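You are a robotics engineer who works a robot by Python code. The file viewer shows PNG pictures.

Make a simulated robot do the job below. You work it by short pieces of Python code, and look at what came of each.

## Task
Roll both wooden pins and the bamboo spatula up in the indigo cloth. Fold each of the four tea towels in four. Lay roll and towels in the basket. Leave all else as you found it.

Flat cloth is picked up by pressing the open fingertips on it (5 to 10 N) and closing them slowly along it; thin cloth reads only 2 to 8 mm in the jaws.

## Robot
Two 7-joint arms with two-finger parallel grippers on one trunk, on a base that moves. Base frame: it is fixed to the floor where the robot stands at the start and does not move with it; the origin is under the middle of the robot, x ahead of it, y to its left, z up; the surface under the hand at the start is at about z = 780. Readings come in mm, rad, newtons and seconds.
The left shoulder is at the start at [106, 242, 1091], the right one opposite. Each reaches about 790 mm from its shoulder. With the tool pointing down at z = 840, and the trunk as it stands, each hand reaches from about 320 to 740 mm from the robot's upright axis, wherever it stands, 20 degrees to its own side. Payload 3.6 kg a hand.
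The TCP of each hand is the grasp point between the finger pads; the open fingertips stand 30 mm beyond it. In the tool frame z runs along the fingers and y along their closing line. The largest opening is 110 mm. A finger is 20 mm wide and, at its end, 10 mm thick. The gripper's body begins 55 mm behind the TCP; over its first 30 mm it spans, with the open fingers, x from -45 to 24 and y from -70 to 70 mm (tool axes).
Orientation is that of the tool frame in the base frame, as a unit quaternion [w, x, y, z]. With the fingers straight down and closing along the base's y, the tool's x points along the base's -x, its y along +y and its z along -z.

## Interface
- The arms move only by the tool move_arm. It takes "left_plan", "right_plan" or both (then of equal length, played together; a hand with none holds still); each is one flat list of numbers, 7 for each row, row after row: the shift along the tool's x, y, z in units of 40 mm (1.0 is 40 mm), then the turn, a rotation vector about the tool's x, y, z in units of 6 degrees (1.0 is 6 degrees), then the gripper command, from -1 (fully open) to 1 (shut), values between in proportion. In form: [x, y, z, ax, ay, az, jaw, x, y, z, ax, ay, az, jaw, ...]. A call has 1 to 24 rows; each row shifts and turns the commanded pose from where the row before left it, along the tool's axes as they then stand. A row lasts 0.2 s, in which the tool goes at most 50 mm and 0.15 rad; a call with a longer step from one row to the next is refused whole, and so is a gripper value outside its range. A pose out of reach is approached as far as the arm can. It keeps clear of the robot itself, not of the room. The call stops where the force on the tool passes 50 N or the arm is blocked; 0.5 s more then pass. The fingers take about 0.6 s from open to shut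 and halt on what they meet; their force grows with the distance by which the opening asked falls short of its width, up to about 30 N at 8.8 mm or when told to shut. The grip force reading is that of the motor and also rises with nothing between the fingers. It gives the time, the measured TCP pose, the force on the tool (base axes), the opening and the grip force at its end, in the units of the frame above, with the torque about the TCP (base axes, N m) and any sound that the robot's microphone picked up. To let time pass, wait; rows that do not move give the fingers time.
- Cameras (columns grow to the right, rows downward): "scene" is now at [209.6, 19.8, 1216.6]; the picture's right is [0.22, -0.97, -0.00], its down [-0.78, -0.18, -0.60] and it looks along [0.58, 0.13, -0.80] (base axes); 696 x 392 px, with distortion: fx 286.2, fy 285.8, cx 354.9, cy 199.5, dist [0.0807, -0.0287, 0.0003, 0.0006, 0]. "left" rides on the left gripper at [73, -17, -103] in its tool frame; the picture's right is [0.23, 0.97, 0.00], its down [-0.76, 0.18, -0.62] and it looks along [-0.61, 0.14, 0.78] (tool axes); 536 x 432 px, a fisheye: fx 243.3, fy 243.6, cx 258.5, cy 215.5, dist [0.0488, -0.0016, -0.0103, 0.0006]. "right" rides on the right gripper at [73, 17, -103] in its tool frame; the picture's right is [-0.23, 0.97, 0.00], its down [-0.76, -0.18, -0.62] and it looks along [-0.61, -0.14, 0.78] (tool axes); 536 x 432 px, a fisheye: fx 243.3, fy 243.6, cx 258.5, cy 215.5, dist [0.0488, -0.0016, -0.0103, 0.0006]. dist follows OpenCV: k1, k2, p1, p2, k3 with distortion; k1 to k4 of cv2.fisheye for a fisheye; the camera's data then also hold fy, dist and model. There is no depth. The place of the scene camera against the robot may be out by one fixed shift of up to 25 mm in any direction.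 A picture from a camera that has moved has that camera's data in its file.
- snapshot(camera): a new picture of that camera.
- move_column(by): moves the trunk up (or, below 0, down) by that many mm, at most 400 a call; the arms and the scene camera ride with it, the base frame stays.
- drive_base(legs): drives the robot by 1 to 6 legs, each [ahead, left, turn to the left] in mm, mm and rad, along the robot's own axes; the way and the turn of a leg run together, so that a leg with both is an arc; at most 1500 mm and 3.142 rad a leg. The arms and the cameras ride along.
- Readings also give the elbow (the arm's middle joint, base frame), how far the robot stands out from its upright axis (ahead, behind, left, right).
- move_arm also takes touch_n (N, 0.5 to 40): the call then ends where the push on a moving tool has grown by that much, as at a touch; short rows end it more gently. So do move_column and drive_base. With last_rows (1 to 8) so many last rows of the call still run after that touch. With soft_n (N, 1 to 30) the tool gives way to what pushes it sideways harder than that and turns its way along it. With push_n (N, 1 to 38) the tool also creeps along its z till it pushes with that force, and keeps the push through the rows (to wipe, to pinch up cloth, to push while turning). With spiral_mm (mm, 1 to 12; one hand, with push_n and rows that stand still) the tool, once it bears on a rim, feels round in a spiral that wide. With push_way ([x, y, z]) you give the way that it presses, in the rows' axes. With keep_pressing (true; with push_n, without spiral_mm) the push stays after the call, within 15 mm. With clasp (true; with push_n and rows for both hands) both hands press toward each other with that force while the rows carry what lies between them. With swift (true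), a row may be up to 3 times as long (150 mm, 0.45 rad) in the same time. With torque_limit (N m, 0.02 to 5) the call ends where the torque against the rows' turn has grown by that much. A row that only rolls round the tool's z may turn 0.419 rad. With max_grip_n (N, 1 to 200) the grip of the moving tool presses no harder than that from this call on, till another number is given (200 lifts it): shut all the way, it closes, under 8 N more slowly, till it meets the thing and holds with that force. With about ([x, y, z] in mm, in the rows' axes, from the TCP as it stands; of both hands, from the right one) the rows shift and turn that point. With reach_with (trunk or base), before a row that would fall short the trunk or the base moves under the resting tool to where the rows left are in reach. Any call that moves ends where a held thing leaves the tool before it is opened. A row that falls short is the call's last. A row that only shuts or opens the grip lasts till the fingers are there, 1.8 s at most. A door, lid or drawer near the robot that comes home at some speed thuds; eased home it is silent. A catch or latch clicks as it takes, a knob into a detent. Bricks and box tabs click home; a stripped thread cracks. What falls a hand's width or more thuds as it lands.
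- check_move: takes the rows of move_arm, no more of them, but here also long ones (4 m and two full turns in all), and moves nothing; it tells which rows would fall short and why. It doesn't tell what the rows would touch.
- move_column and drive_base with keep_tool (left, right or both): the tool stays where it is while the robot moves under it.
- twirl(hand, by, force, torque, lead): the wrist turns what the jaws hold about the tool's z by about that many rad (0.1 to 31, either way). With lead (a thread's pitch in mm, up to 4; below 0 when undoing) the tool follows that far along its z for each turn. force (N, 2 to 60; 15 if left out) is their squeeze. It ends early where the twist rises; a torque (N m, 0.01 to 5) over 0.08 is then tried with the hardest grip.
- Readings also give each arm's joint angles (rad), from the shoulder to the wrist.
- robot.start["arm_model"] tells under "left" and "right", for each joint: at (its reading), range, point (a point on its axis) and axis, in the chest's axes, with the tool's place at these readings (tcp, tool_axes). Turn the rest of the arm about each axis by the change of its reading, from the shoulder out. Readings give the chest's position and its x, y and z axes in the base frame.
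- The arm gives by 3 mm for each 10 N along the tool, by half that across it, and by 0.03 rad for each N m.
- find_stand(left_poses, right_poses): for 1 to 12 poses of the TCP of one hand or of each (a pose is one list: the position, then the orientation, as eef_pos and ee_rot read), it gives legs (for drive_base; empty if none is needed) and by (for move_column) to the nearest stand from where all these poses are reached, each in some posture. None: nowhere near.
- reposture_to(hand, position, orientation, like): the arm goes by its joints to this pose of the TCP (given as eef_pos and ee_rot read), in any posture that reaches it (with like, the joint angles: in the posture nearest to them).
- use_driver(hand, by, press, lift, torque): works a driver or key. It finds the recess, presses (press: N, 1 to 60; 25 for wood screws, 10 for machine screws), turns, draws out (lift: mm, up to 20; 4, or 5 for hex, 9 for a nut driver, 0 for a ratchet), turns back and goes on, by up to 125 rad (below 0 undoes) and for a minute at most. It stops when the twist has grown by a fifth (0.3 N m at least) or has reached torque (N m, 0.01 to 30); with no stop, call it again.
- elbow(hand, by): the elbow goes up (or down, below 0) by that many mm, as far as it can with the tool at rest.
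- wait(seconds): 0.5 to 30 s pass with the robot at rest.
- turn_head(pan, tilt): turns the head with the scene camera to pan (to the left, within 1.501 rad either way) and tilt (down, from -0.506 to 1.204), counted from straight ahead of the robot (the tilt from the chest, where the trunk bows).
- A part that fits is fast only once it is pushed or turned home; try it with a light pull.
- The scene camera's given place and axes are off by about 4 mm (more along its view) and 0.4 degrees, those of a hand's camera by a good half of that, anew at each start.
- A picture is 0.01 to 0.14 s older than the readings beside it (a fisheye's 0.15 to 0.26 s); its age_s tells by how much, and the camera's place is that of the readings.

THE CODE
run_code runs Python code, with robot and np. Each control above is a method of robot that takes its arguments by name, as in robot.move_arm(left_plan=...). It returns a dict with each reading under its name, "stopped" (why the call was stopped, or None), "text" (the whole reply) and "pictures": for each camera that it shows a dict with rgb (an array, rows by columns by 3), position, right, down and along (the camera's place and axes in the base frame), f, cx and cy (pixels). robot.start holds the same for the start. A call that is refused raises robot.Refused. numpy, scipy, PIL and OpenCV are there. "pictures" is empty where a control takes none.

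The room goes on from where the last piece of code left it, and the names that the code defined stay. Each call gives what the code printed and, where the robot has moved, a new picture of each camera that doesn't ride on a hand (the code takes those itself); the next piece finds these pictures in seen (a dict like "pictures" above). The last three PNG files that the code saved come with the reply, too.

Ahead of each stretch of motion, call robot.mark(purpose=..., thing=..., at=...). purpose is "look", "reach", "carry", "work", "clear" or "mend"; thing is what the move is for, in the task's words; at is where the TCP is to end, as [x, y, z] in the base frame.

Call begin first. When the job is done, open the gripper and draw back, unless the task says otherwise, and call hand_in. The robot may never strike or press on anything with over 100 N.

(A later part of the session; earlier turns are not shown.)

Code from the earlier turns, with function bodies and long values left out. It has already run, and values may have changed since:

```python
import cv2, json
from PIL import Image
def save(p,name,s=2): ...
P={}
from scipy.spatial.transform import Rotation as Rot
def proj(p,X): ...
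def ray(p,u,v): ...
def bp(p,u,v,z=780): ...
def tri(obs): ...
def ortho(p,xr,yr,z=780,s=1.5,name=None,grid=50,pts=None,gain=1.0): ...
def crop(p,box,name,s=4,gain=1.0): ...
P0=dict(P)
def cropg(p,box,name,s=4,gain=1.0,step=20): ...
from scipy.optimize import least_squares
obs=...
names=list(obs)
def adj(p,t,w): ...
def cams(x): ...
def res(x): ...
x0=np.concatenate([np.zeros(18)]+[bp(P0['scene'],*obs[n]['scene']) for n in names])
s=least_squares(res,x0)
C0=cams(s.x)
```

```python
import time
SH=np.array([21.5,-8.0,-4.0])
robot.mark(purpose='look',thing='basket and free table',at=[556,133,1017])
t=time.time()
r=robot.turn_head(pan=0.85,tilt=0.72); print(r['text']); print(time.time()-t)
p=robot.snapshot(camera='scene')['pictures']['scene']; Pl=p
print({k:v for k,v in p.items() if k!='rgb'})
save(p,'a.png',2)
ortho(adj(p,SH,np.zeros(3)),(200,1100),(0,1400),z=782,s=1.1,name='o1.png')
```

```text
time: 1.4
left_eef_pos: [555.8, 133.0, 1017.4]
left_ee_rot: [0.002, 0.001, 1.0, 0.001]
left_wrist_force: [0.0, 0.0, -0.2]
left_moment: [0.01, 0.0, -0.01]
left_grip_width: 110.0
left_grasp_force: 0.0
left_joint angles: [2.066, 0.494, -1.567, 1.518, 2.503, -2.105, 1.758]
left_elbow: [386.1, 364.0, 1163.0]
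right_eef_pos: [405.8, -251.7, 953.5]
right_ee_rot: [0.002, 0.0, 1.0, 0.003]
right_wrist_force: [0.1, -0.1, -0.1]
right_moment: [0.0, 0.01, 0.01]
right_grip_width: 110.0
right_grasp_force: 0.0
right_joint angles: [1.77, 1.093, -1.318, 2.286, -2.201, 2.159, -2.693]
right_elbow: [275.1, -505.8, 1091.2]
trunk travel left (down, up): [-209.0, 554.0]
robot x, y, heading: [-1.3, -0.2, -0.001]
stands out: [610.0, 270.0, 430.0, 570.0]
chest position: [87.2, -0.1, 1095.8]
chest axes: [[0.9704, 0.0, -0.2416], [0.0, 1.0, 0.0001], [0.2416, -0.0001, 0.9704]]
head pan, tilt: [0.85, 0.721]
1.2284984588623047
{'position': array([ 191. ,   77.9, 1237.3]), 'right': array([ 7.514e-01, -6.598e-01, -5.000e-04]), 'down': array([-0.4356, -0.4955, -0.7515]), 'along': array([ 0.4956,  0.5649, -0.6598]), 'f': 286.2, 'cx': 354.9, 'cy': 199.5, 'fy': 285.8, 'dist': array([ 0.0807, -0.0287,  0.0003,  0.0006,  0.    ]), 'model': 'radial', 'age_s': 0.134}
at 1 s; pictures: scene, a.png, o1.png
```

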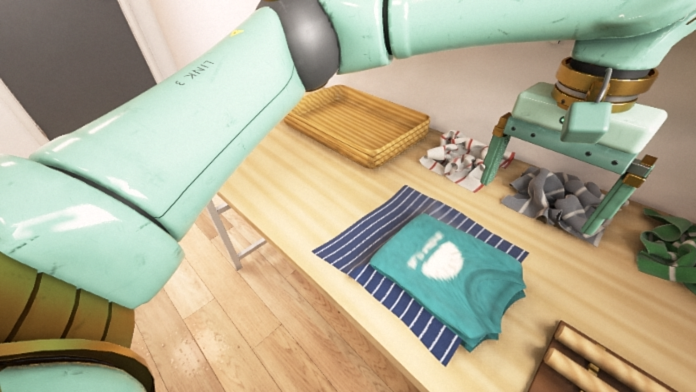

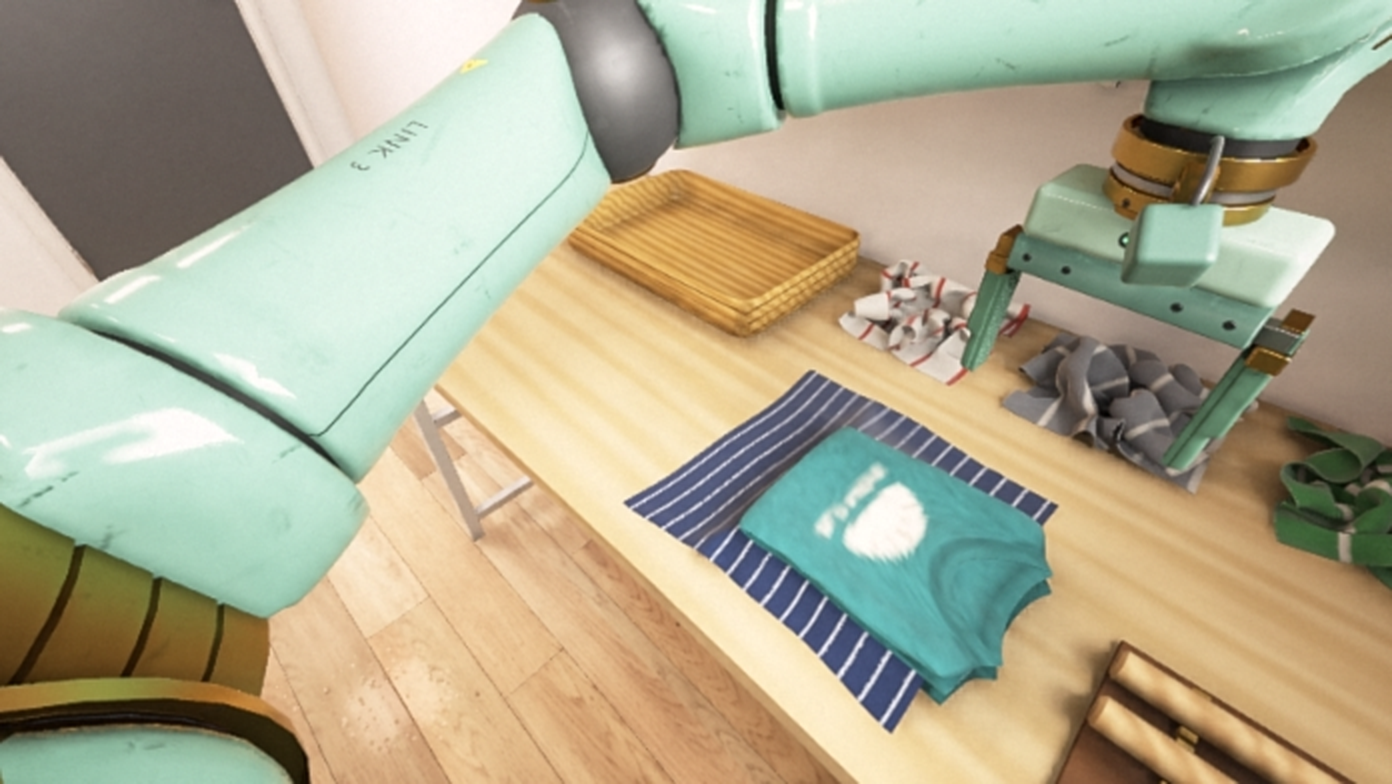

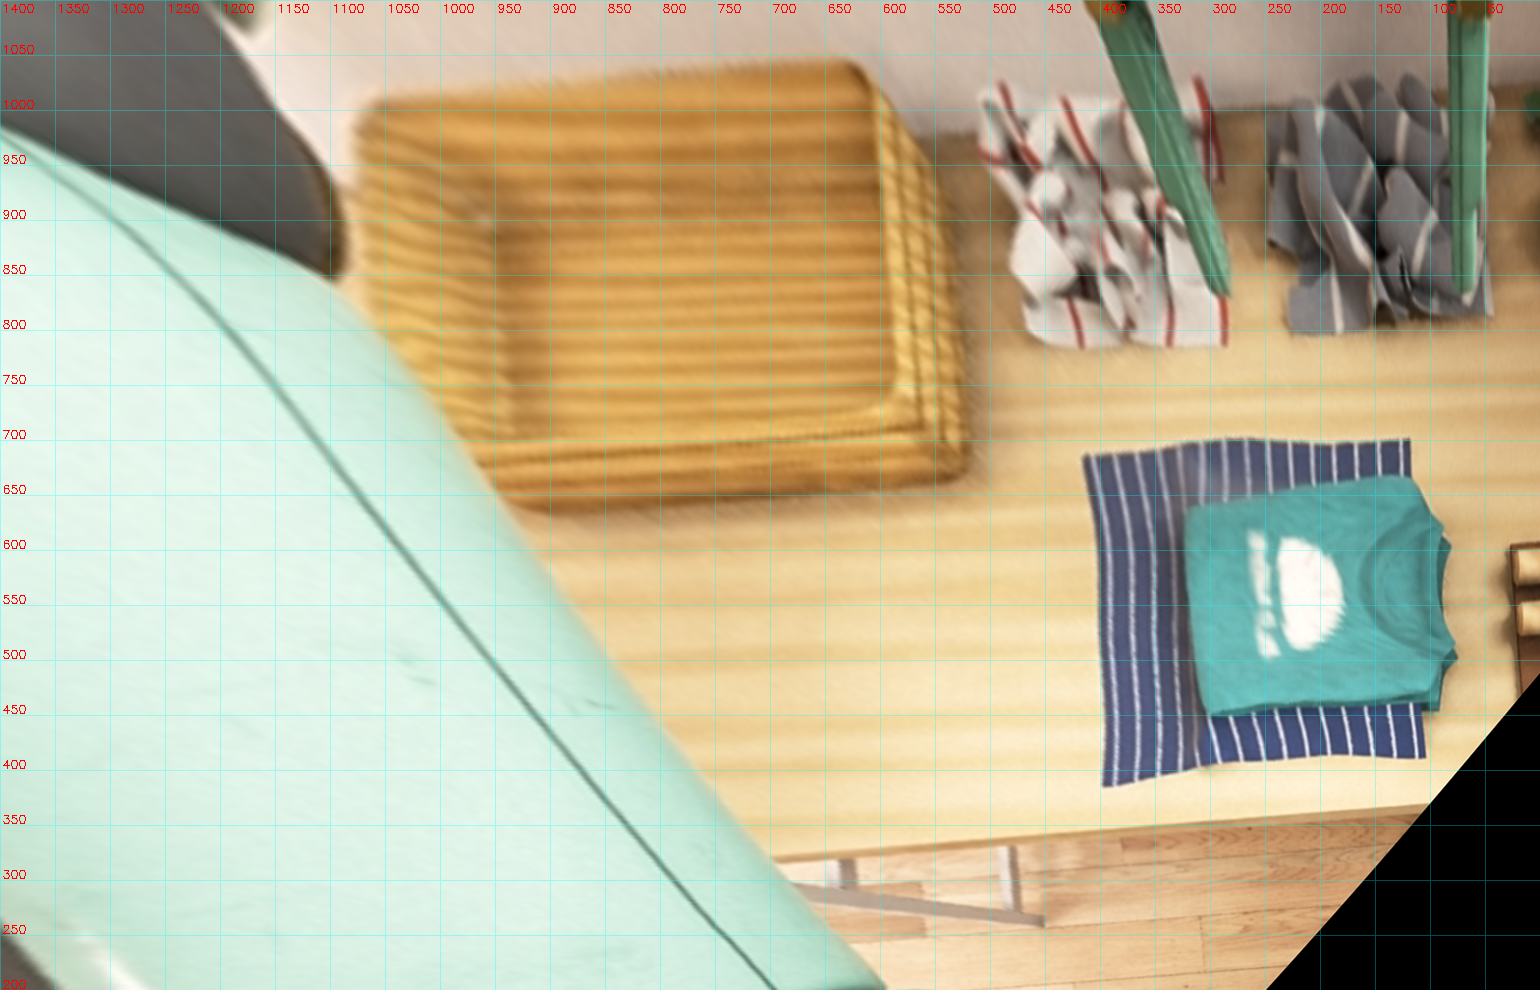

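```python
# table edge from pictures
ps=adj(P0['scene'],SH,np.zeros(3))
print(np.round([bp(ps,u,v,783) for u,v in [(0,247.5),(200,271),(400,297.5),(600,330)]],0))
A=0.073
RT=np.array([[np.cos(A),-np.sin(A),0],[np.sin(A),np.cos(A),0],[0,0,1]])
def W(q): return RT@np.asarray(q,float)
def T(X): return RT.T@np.asarray(X,float)
def toT(p):
    q=dict(p)
    for k in ['position','right','down','along']: q[k]=RT.T@p[k]
    return q
ortho(toT(C0['left']),(370,740),(0,420),z=816,s=2.5,name='o1.png',grid=20)
ortho(toT(C0['scene']),(370,740),(0,420),z=816,s=2.5,name='o2.png',grid=20)
ortho(toT(C0['scene']),(330,1080),(-650,1000),z=785,s=1.1,name='o3.png',grid=50)
for j,n in enumerate(names): print(n,np.round(T(s.x[18+3*j:21+3*j]),1))
```

```text
[[ 324.  610.  783.]
 [ 354.  286.  783.]
 [ 380.  -22.  783.]
 [ 401. -287.  783.]]
c_nl [412.2 371.1 785.2]
c_fl [708.5 364.6 785.2]
c_fr [695.4  68.1 790.3]
c_nr [414.   75.9 785.7]
r_nl [446.1 -13.1 790. ]
r_nr [ 446.1 -228.6  792. ]
r_fl [591.3 -12.8 792.9]
r_fr [ 589.5 -227.4  795.8]
t_f [585.9  42.7 822.4]
t_n [494.3  43.6 814.1]
l_f [590.7  38.6 797.1]
l_n [495.9  41.2 794.4]
at 1 s; pictures: o1.png, o2.png, o3.png
```

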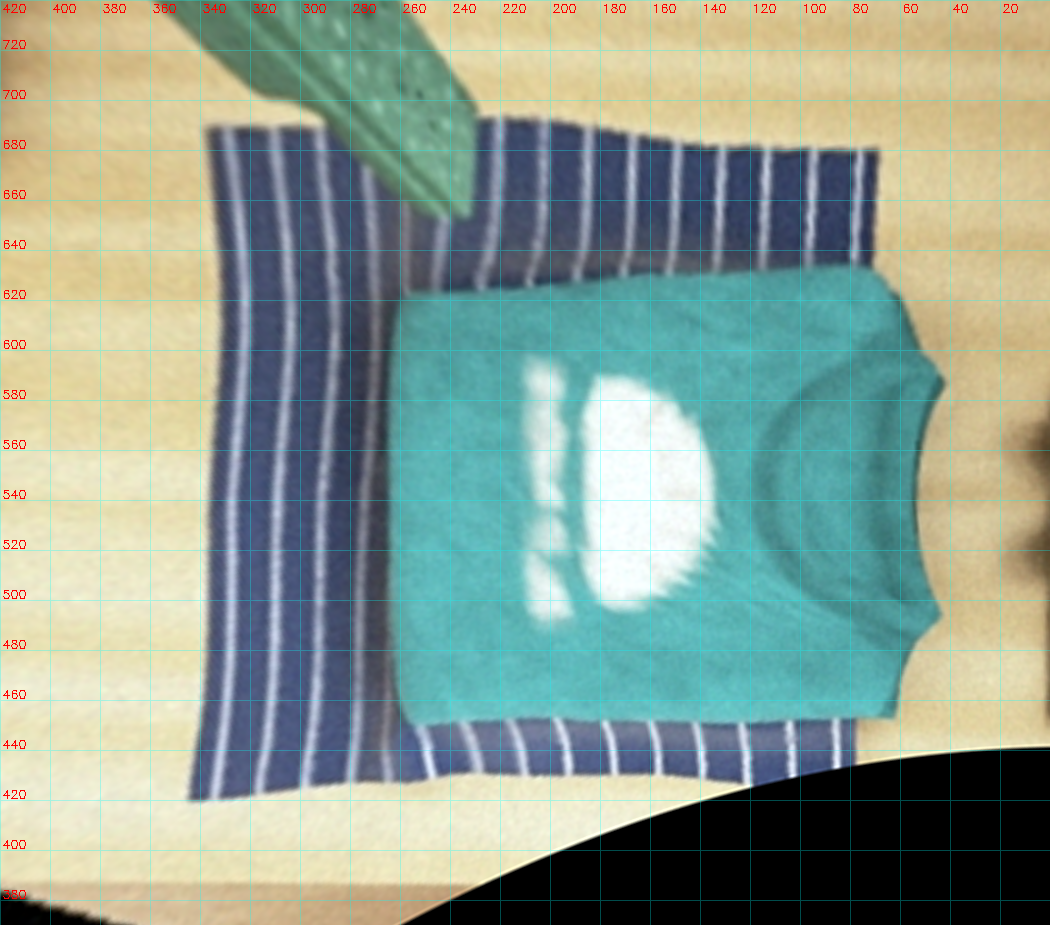

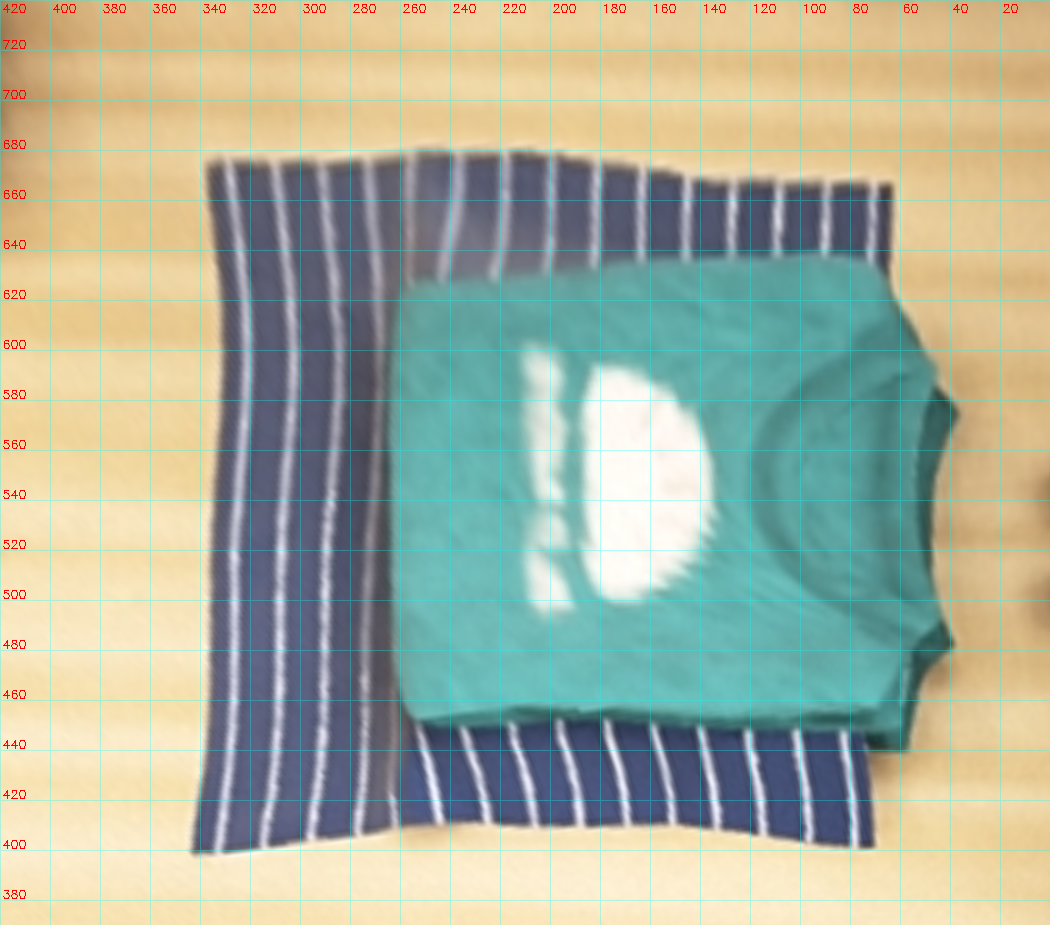

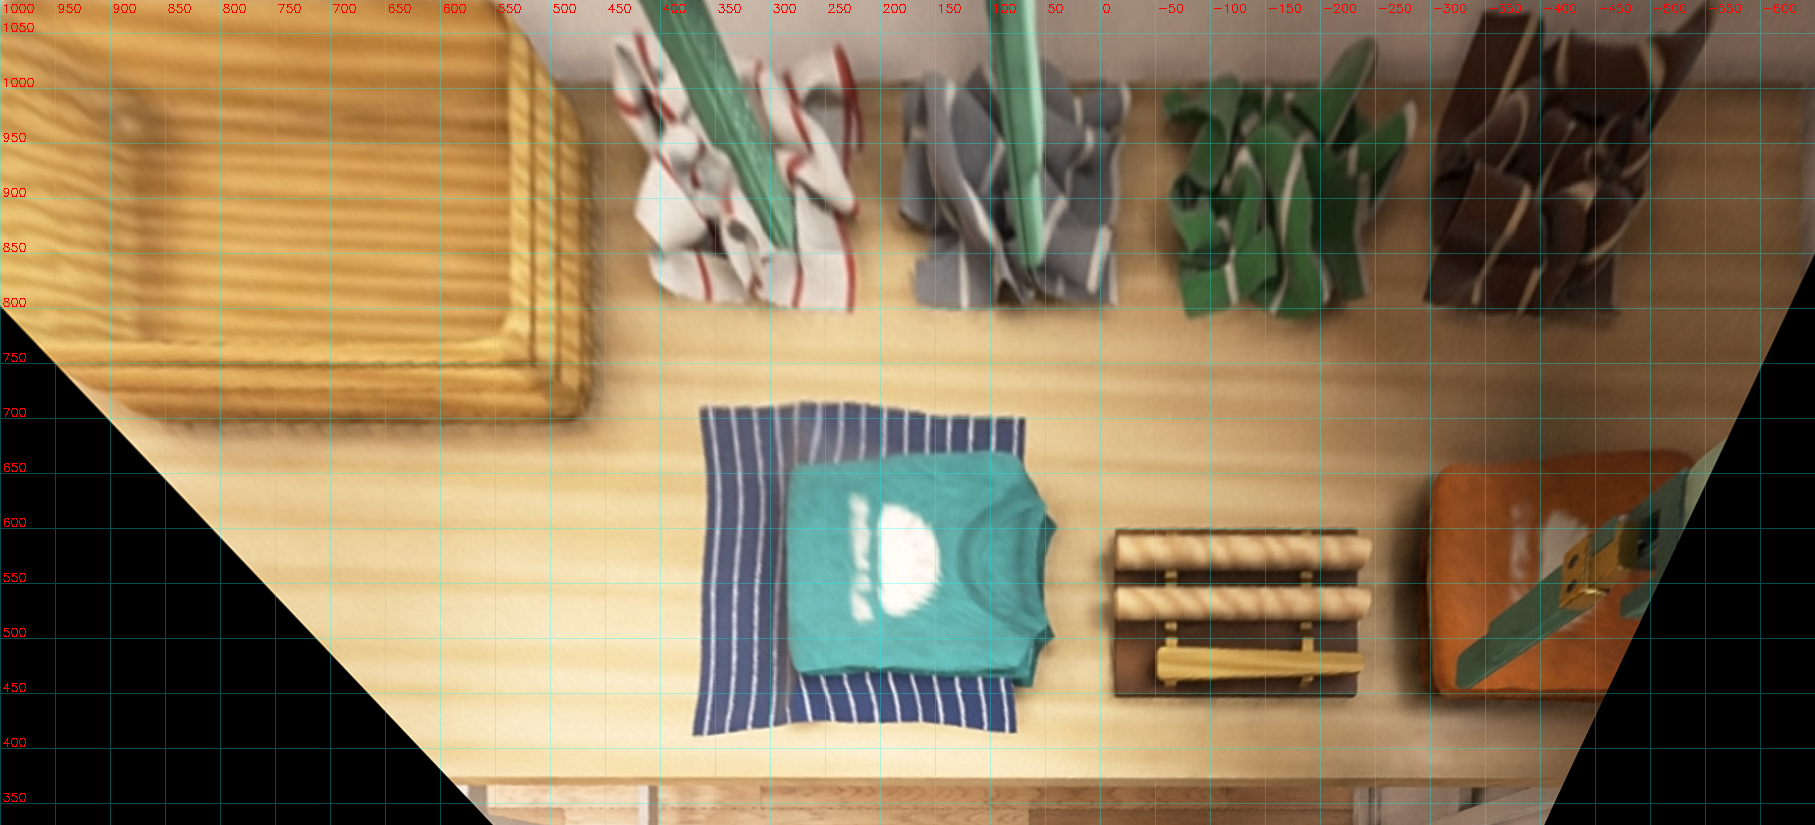

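```python
from scipy.interpolate import PchipInterpolator
from scipy.spatial.transform import Slerp
np.set_printoptions(suppress=True,precision=1,linewidth=160)
S=dict(r)
RTr=Rot.from_matrix(RT); R0=Rot.from_matrix(np.diag([-1.,1,-1]))
def ori(yaw=0,lean=(0,0)):
    # yaw in deg about z (table frame); lean=(a,b): fingers point a deg toward +u, b deg toward +v
    return Rot.from_rotvec(np.radians([lean[1],-lean[0],0]))*Rot.from_euler('z',yaw,degrees=True)*R0
def pose(h):
    q=S[h+'_ee_rot']; return T(S[h+'_eef_pos']), RTr.inv()*Rot.from_quat([q[1],q[2],q[3],q[0]])
def base():
    x,y,a=S['robot x, y, heading']; b=T([x,y,0]); return np.array([b[0],b[1],a-A])
JAW={'left':110.,'right':110.}
def jc(w): return float(np.clip(1-2*w/110.,-1,1))
def upd(r):
    for k,v in r.items():
        if k!='pictures': S[k]=v
    return r
def show(r=None,joints=False):
    if r is not None and r.get('stopped'): print('STOPPED:',r['stopped'])
    if r is not None:
        for l in r['text'].split('\n'):
            if not l.startswith(('time','left_','right_','trunk','robot x','stands','chest','head')): print('  |',l)
    for h in ['left','right']:
        p,R=pose(h); m=R.as_matrix()
        print(h,'p',p,'z',np.round(m[:,2],2).tolist(),'yaw %.0f'%np.degrees(np.arctan2(-m[0,1],m[1,1])),'F',T(S[h+'_wrist_force']),'w',S[h+'_grip_width'],'g',S[h+'_grasp_force'], (np.round(S[h+'_joint angles'],2).tolist() if joints else ''))
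    b=base(); print('t',S['time'],'base %.0f %.0f %.3f'%tuple(b))
def sample(start,keys,ns,smooth=True):
    p0,Rs,w0=start
    ps=[np.array(p0,float)];Rl=[Rs];ws=[w0]
    for k in keys:
        ps.append(np.array(k[0],float) if k[0] is not None else ps[-1]); Rl.append(k[1] if len(k)>1 and k[1] is not None else Rl[-1]); ws.append(k[2] if len(k)>2 and k[2] is not None else ws[-1])
    t=np.concatenate([[0],np.cumsum(ns)]); tt=np.arange(1,t[-1]+1)
    ps=np.array(ps)
    pp=PchipInterpolator(t,ps)(tt) if smooth and len(t)>2 else np.stack([np.interp(tt,t,ps[:,i]) for i in range(3)],1)
    RR=Slerp(t,Rot.concatenate(Rl))(tt); ww=np.interp(tt,t,ws)
    return pp,RR,ww,ps,Rl
def torows(p,R,pp,RR,ww):
    rows=[]
    for i in range(len(pp)):
        d=R.inv().apply(pp[i]-p)/40; a=np.degrees((R.inv()*RR[i]).as_rotvec())/6
        rows.append(list(d)+list(a)+[jc(ww[i])]); p=pp[i];R=RR[i]
    return np.array(rows)
def plan(L=None,R=None,v=38,w=0.135,n=None,smooth=True,st=None):
    K={h:k for h,k in (('left',L),('right',R)) if k}
    m=len(next(iter(K.values())))
    st=st or {h:(*pose(h),JAW[h]) for h in K}
    vs=v if hasattr(v,'__len__') else [v]*m
    ns=np.ones(m,int)
    for h,k in K.items():
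        _,_,_,ps,Rl=sample(st[h],k,np.ones(m,int))
        for i in range(m):
            ns[i]=max(ns[i],np.ceil(np.linalg.norm(ps[i+1]-ps[i])/vs[i]-1e-6),np.ceil((Rl[i].inv()*Rl[i+1]).magnitude()/w-1e-6))
    if n is not None: ns=np.array([max(a,b or 0) for a,b in zip(ns,n)])
    for it in range(50):
        out={};bad=None
        for h,k in K.items():
            pp,RR,ww,_,_=sample(st[h],k,ns,smooth); rows=torows(st[h][0],st[h][1],pp,RR,ww); out[h]=(rows,ww,pp,RR)
            stp=np.linalg.norm(rows[:,:3],axis=1)*40
            if stp.max()>49: bad=np.searchsorted(np.cumsum(ns),stp.argmax()+1)
        if bad is None: break
        ns[bad]+=1
    return out
def go(L=None,R=None,v=38,w=0.135,n=None,smooth=True,quiet=False,check=False,**kw):
    out=plan(L,R,v,w,n,smooth); N=len(next(iter(out.values()))[0])
    if check:
        idx=np.unique(np.linspace(0,N-1,min(N,24)).round().astype(int))
        a={h+'_plan':torows(*pose(h),o[2][idx],o[3][idx],o[1][idx]).ravel().tolist() for h,o in out.items()}
        t=robot.check_move(**a)['text']; print(N,'rows:',t); return t
    nch=int(np.ceil(N/24)); cuts=np.linspace(0,N,nch+1).round().astype(int)
    for a,b in zip(cuts[:-1],cuts[1:]):
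        r=upd(robot.move_arm(**{h+'_plan':o[0][a:b].ravel().tolist() for h,o in out.items()},**kw))
        for h,o in out.items(): JAW[h]=float(o[1][b-1])
        if r['stopped']: break
    if not quiet or r['stopped']: show(r)
    return r
def drive_to(u,v,a=0,quiet=False,**kw):
    b=base(); d=np.array([u-b[0],v-b[1]]); th=a-b[2]
    hm=b[2]+th/2; c,s_=np.cos(hm),np.sin(hm); k=1 if abs(th)<1e-6 else (th/2)/np.sin(th/2)
    r=upd(robot.drive_base(legs=[[float(k*(c*d[0]+s_*d[1])),float(k*(-s_*d[0]+c*d[1])),float(th)]],**kw))
    if not quiet: show(r)
    return r
def mark(purpose,thing,at): robot.mark(purpose=purpose,thing=thing,at=[round(float(x),1) for x in W(at)])
def rel(p,Rr,b):
    # pose as it would be for a base standing at b, mapped to the present base
    c=base(); Q=Rot.from_euler('z',c[2]-b[2]); return Q.apply(np.array(p,float)-[b[0],b[1],0])+[c[0],c[1],0],Q*Rr
show()
b=(0,290,0)
for yaw in (90,-90):
    print('right yaw',yaw); go(R=[rel([540,57,900],ori(yaw),b),rel([540,57,835],ori(yaw),b)],check=True)
    print('left yaw',yaw); go(L=[rel([560,350,900],ori(yaw),b),rel([560,350,812],ori(yaw),b),rel([530,600,812],ori(yaw),b)],check=True)
```

```text
left p [ 564.    92.1 1017.4] z [0.0, 0.0, -1.0] yaw -4 F [ 0.   0.  -0.2] w 110.0 g 0.0 
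right p [ 386.4 -280.6  953.5] z [0.0, 0.01, -1.0] yaw -4 F [ 0.1 -0.1 -0.1] w 110.0 g 0.0 
t 1.4 base -1 -0 -0.074
right yaw 90
14 rows: right hand would fall short: row 4, 5, 6, 7, 8, 9, 10, 11, 12 (row 4: joint 7 at its end (1 is at the shoulder); short by 12.0 mm and 0.105 rad; another posture of the arm reaches the last pose; with reach_with the robot looks for a place from which the rows are in reach)
left yaw 90
24 rows: every row is in reach
right yaw -90
14 rows: every row is in reach
left yaw -90
24 rows: every row is in reach
at 1 s; pictures: scene
```

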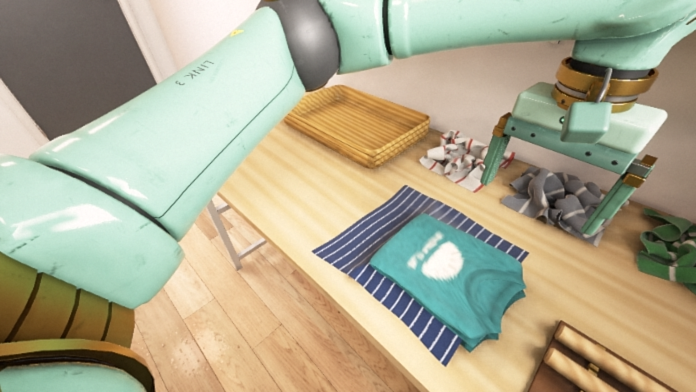

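```python
SHr=Rot.from_euler('z',0.001).apply(SH)
def snap(c):
    p=robot.snapshot(camera=c)['pictures'][c]
    if c=='scene': p=adj(p,Rot.from_euler('z',S['robot x, y, heading'][2]).apply(SHr),np.zeros(3))
    return toT(p)
mark('reach','indigo cloth',[560,350,860])
drive_to(0,290,0)
upd(robot.turn_head(pan=0.05,tilt=0.95))
go(L=[([560,350,865],ori(-90),110)],R=[([540,57,895],ori(-90),72)])
show(joints=True)
ps=snap('scene');pl=snap('left');pr=snap('right')
ortho(ps,(330,800),(-100,700),z=783,s=1.8,name='o1.png')
save(pl,'a.png');save(pr,'b.png')
```

```text
left p [ 556.9  422.6 1017. ] z [0.01, 0.0, -1.0] yaw 0 F [-0.  -0.1 -0.1] w 110.0 g 0.1 
right p [406.9  37.4 953.7] z [0.0, 0.01, -1.0] yaw 0 F [-0.2 -0.3 -0.4] w 110.0 g 0.2 
t 3.5 base 2 292 -0.005
  | left joints allow a turn about the tool's z of: [3.491, -3.491]
  | right joints allow a turn about the tool's z of: [4.538, -1.745]
left p [560.4 349.9 865.1] z [-0.0, 0.0, -1.0] yaw -90 F [ 0.2  0.1 -0.3] w 110.0 g 0.0 
right p [540.3  56.5 895.5] z [-0.0, -0.0, -1.0] yaw -90 F [-4.2 -0.9 -1.6] w 72.0 g 0.0 
t 8.0 base 2 291 -0.005
left p [560.4 349.9 865.1] z [-0.0, 0.0, -1.0] yaw -90 F [ 0.2  0.1 -0.3] w 110.0 g 0.0 [1.52, 0.28, -1.25, 1.44, 2.03, -2.2, 0.3]
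right p [540.3  56.5 895.5] z [-0.0, -0.0, -1.0] yaw -90 F [-4.2 -0.9 -1.6] w 72.0 g 0.0 [1.54, 0.77, -1.21, 1.74, -2.52, 2.2, -1.43]
t 8.0 base 2 291 -0.005
at 8 s; pictures: scene, o1.png, a.png, b.png
```

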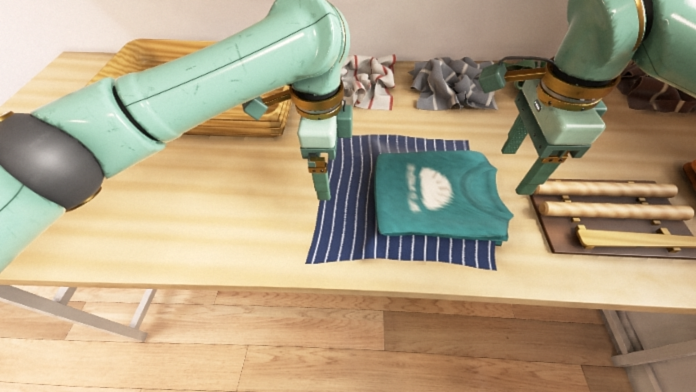

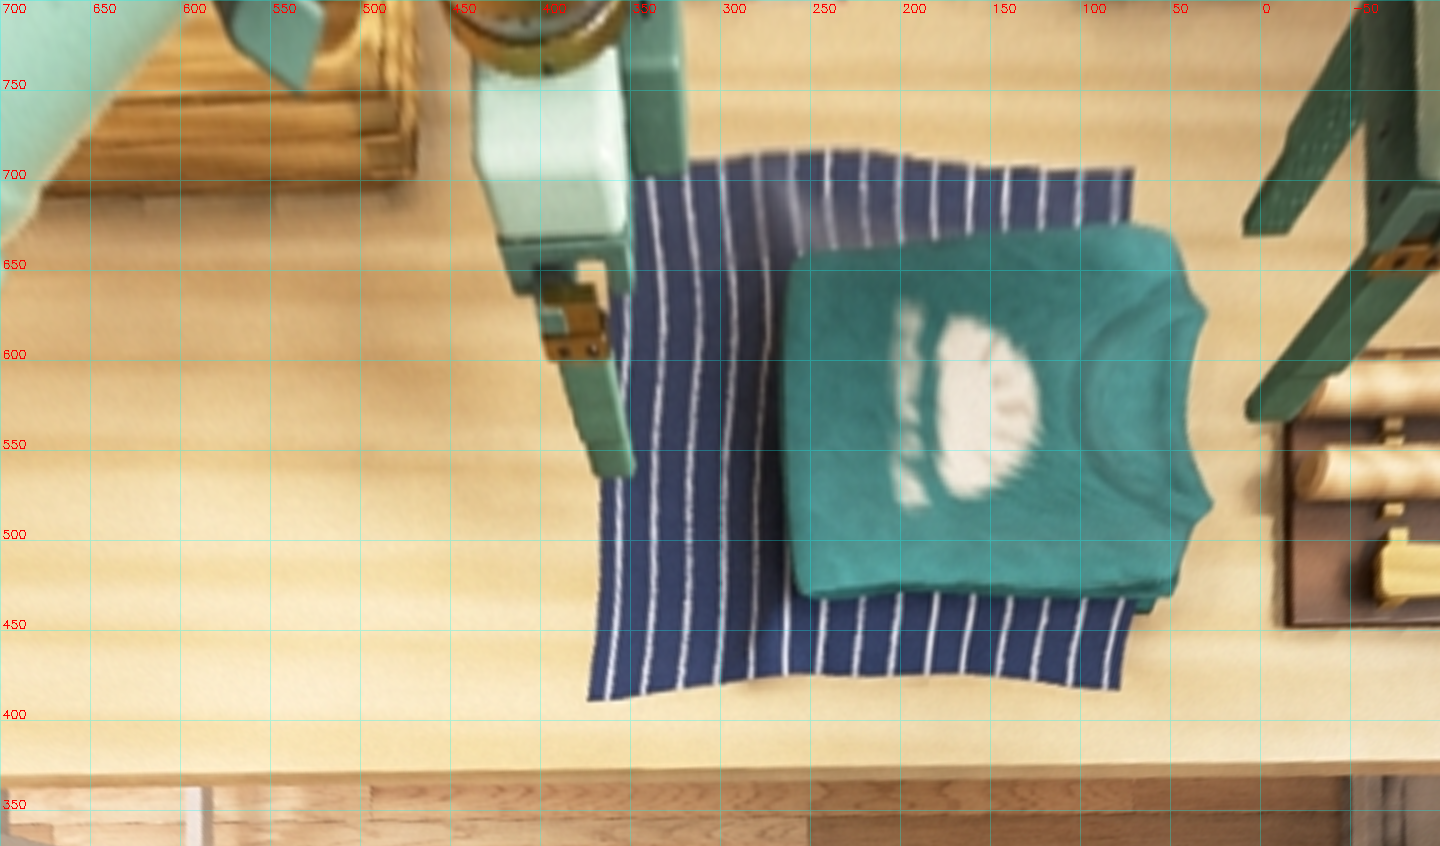

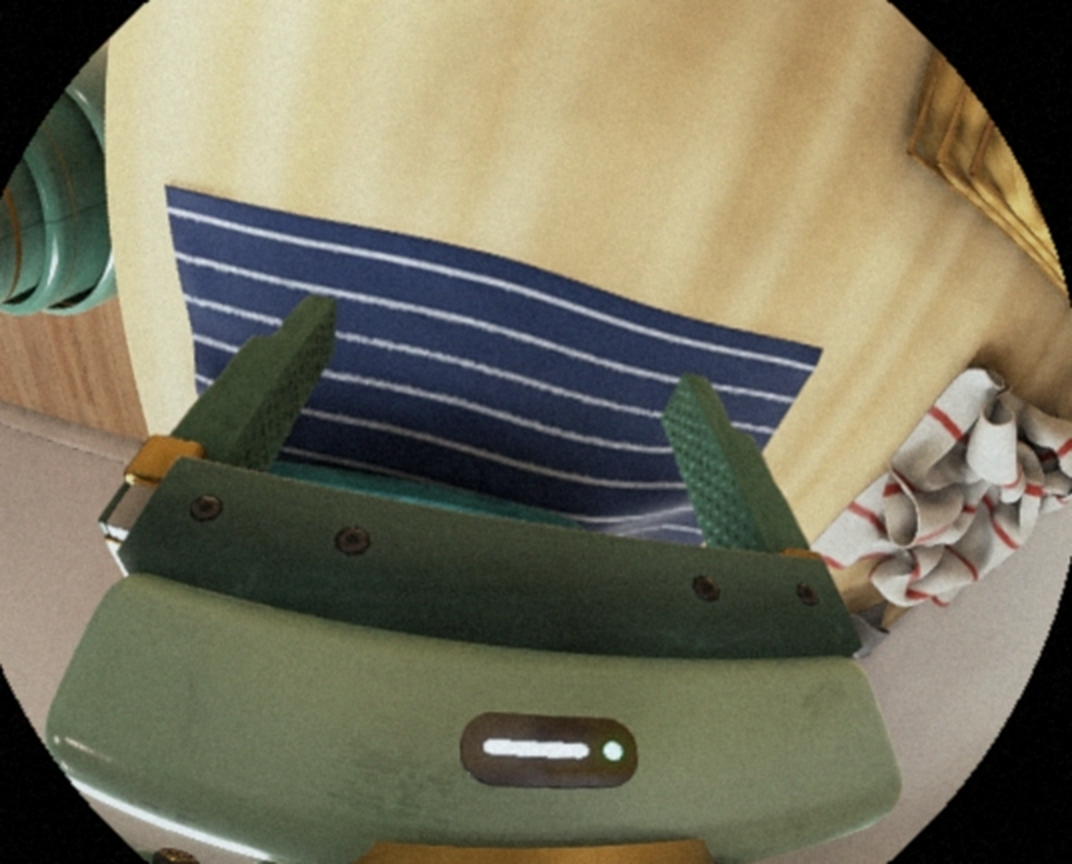

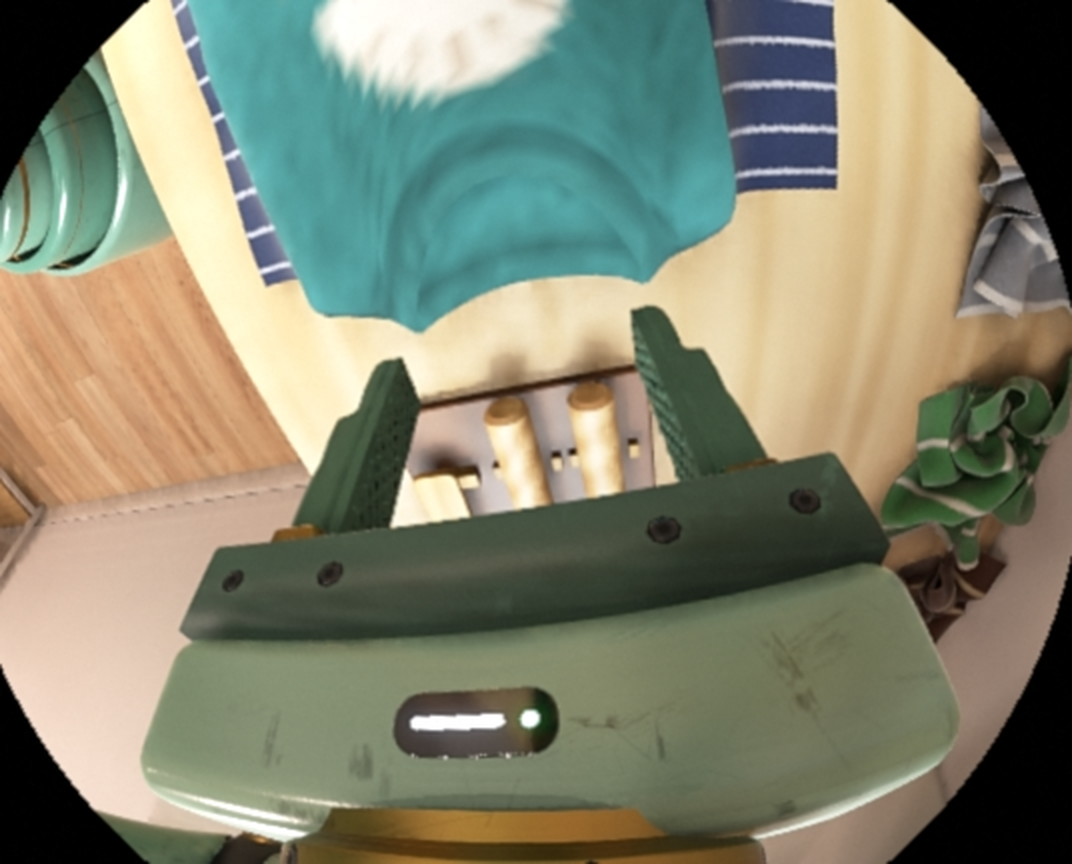

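```python
ortho(pr,(390,730),(0,200),z=815,s=3,name='o1.png',grid=20)
ortho(pl,(350,780),(250,520),z=783,s=2.5,name='o2.png',grid=20)
pl0=toT(P0['left'])
print(tri([(pr,210.5,165.5),(pl0,225.25,46.75)]),tri([(pr,323.5,141),(pl0,216,121)]))
print(tri([(pl,82.5,92),(pl0,459.5,59.25)]),tri([(pl,411,174.5),(pl0,388.75,213)]))
print(tri([(pr,418.5,94),(pl0,229.75,185.5)]),bp(pr,132.5,142.5,783))
```

```text
(array([494.2,  42.8, 803.3]), [0.8531275926815745, 0.8531275926816115]) (array([597.8,  37.5, 786.6]), [0.9564322413821984, 0.9564322413823827])
(array([410.7, 374.3, 786.9]), [2.782624442684995, 2.7826244426848206]) (array([707.6, 363.7, 786.3]), [2.4796067254407785, 2.4796067254407044])
(array([711.2,  66.2, 767.9]), [0.8690995518798547, 0.8690995518799247]) [417.9  81.2 783. ]
at 8 s; pictures: o1.png, o2.png
```

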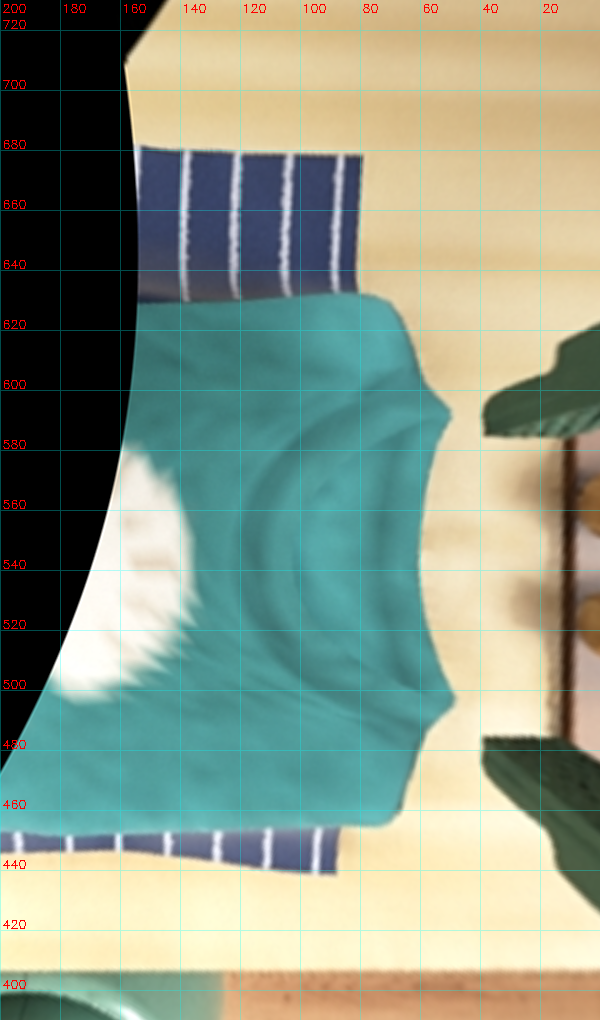

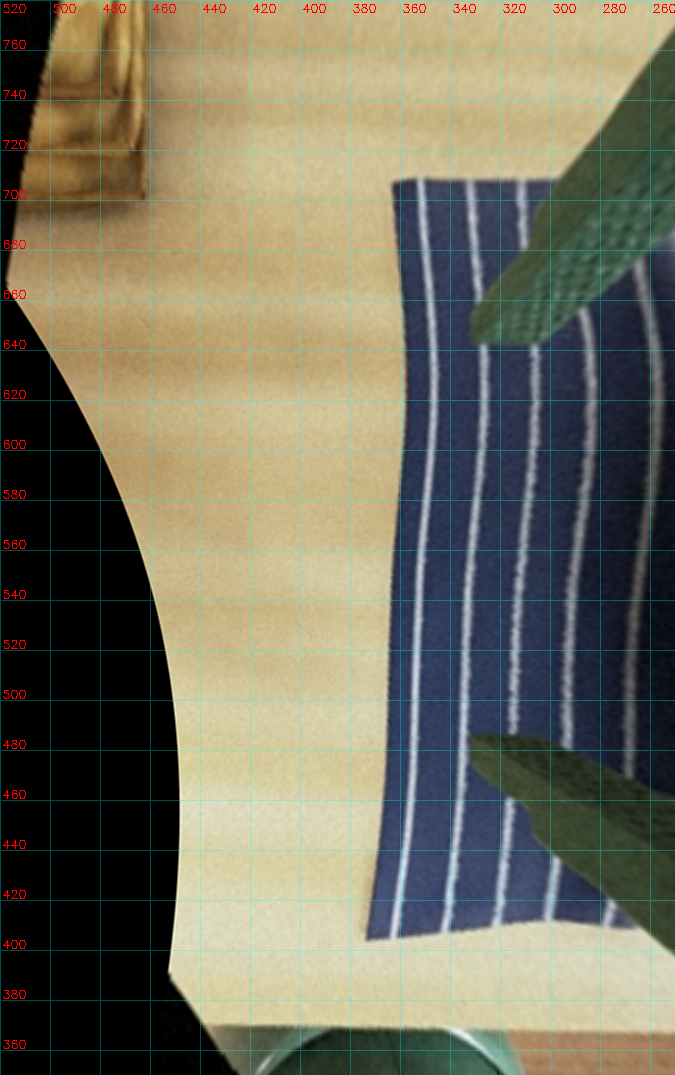

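```python
mark('reach','shirts on the indigo cloth (to steady them)',[544,61,830])
go(L=[([558,342,828],ori(-90),110)],R=[([544,61,858],ori(-90),78)],v=15)
r=go(R=[([544,61,818],None,None)],v=4,touch_n=3)
mark('reach','indigo cloth',[558,342,813])
r=go(L=[([558,342,805],None,None)],v=3,touch_n=4)
pl=snap('left');pr=snap('right')
save(pl,'a.png');save(pr,'b.png')
```

```text
| left joints allow a turn about the tool's z of: [3.491, -3.316]
  | right joints allow a turn about the tool's z of: [4.538, -1.745]
left p [557.2 342.6 829.2] z [-0.0, -0.0, -1.0] yaw -90 F [ 0.7  0.1 -0.2] w 110.0 g 0.1 
right p [543.3  61.9 858.1] z [-0.0, -0.0, -1.0] yaw -90 F [-4.  -1.  -1.5] w 78.0 g 0.1 
t 9.8 base 2 291 -0.005
STOPPED: stopped in row 4 (right hand): the force on the tool changed by as much as was asked; the commanded pose now lies on the row's line, as far along as the tool got
  | right joints allow a turn about the tool's z of: [4.538, -1.745]
  | stopped in row 4 (right hand): the force on the tool changed by as much as was asked; the commanded pose now lies on the row's line, as far along as the tool got
left p [557.1 342.4 829.1] z [-0.0, -0.0, -1.0] yaw -90 F [ 0.2 -0.1  0. ] w 110.0 g 0.0 
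right p [543.2  61.2 852.6] z [-0.0, -0.0, -1.0] yaw -90 F [-0.4 -0.1  0.9] w 78.0 g 0.1 
t 11.1 base 2 291 -0.005
STOPPED: stopped in row 7 (left hand): the force on the tool changed by as much as was asked; the commanded pose now lies on the row's line, as far along as the tool got
  | left joints allow a turn about the tool's z of: [3.316, -2.967]
  | stopped in row 7 (left hand): the force on the tool changed by as much as was asked; the commanded pose now lies on the row's line, as far along as the tool got
left p [557.3 342.5 815.5] z [0.0, 0.0, -1.0] yaw -90 F [0.4 0.1 0.7] w 110.0 g 0.0 
right p [542.5  62.2 852.6] z [-0.0, -0.0, -1.0] yaw -90 F [-0.7  0.3  2.1] w 78.0 g 0.1 
t 13.1 base 2 291 -0.005
at 13 s; pictures: scene, a.png, b.png
```

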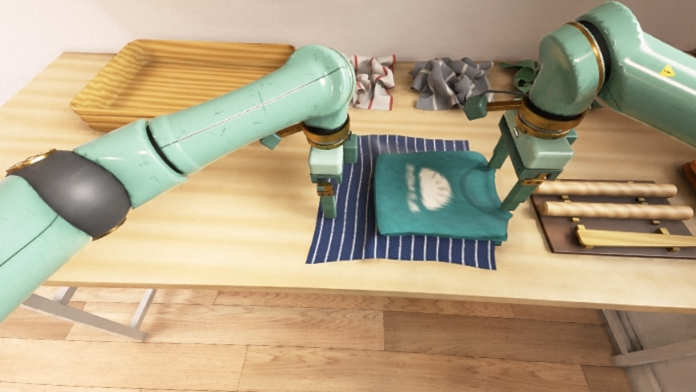

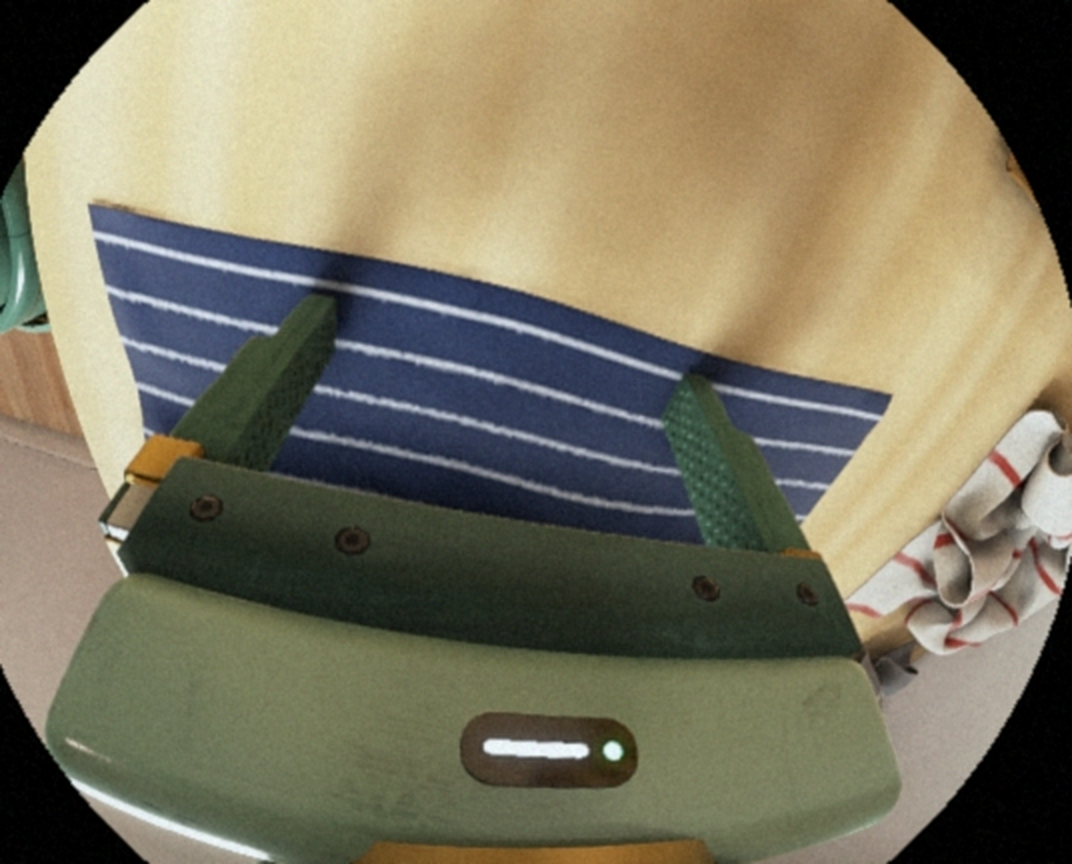

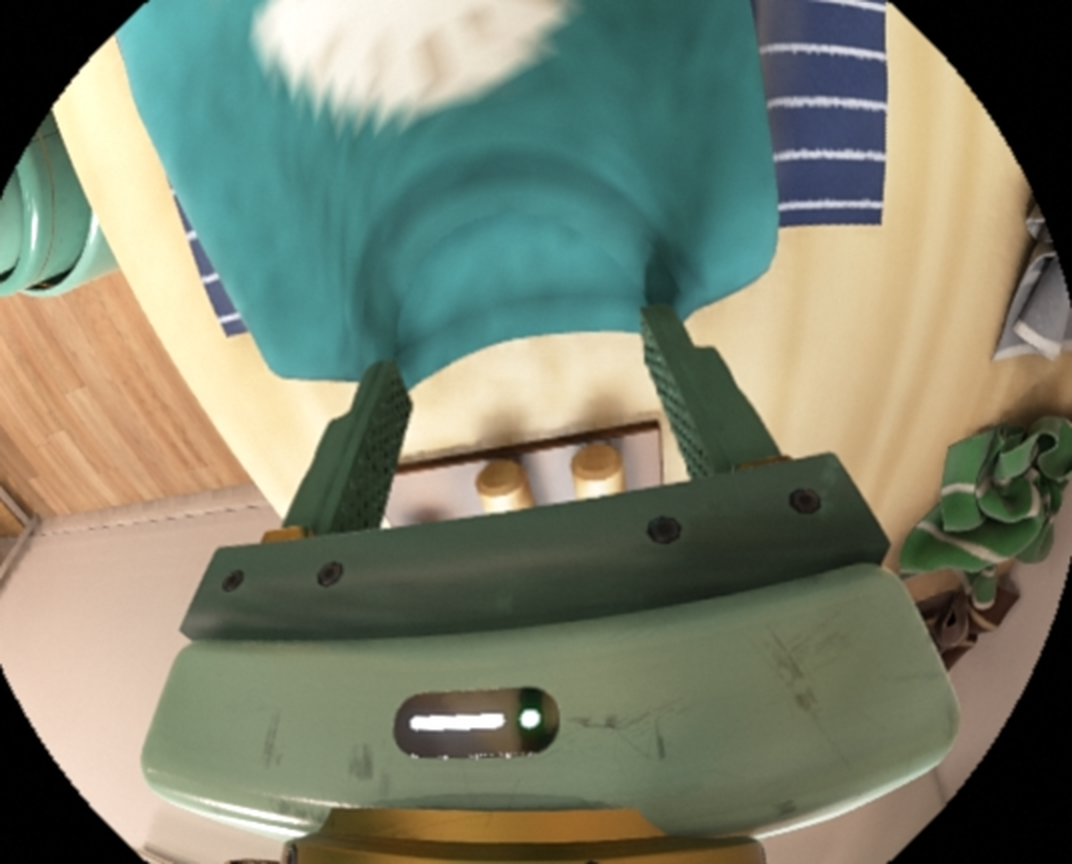

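```python
mark('work','shirts on the indigo cloth (to steady them)',[543,61,845])
r=go(R=[(None,None,None)],n=[6],push_n=5,keep_pressing=True)
mark('work','indigo cloth',[552,392,813])
p,_=pose('left')
r=go(L=[(None,None,None),(p+[-5,50,0],None,None)],n=[4,6],push_n=10,smooth=False)
pl=snap('left');pr=snap('right');ps=snap('scene')
save(pl,'a.png');save(pr,'b.png');ortho(ps,(330,800),(-100,700),z=784,s=1.8,name='o1.png')
```

```text
| right joints allow a turn about the tool's z of: [4.538, -1.745]
left p [557.3 342.5 815.5] z [0.0, 0.0, -1.0] yaw -90 F [-0.2  0.3  0.8] w 110.0 g 0.0 
right p [542.7  62.3 852.4] z [0.0, -0.0, -1.0] yaw -90 F [0.1 0.3 4.6] w 78.0 g 0.1 
t 14.4 base 2 291 -0.005
  | left joints allow a turn about the tool's z of: [3.316, -2.967]
left p [552.3 390.1 814.9] z [0.01, -0.01, -1.0] yaw -90 F [ 0.9 -2.6 10.4] w 110.0 g 0.0 
right p [542.5  61.5 850.8] z [0.0, -0.0, -1.0] yaw -90 F [-1.9 -1.3  4.8] w 78.0 g 0.1 
t 16.9 base 2 291 -0.005
at 17 s; pictures: scene, a.png, b.png, o1.png
```

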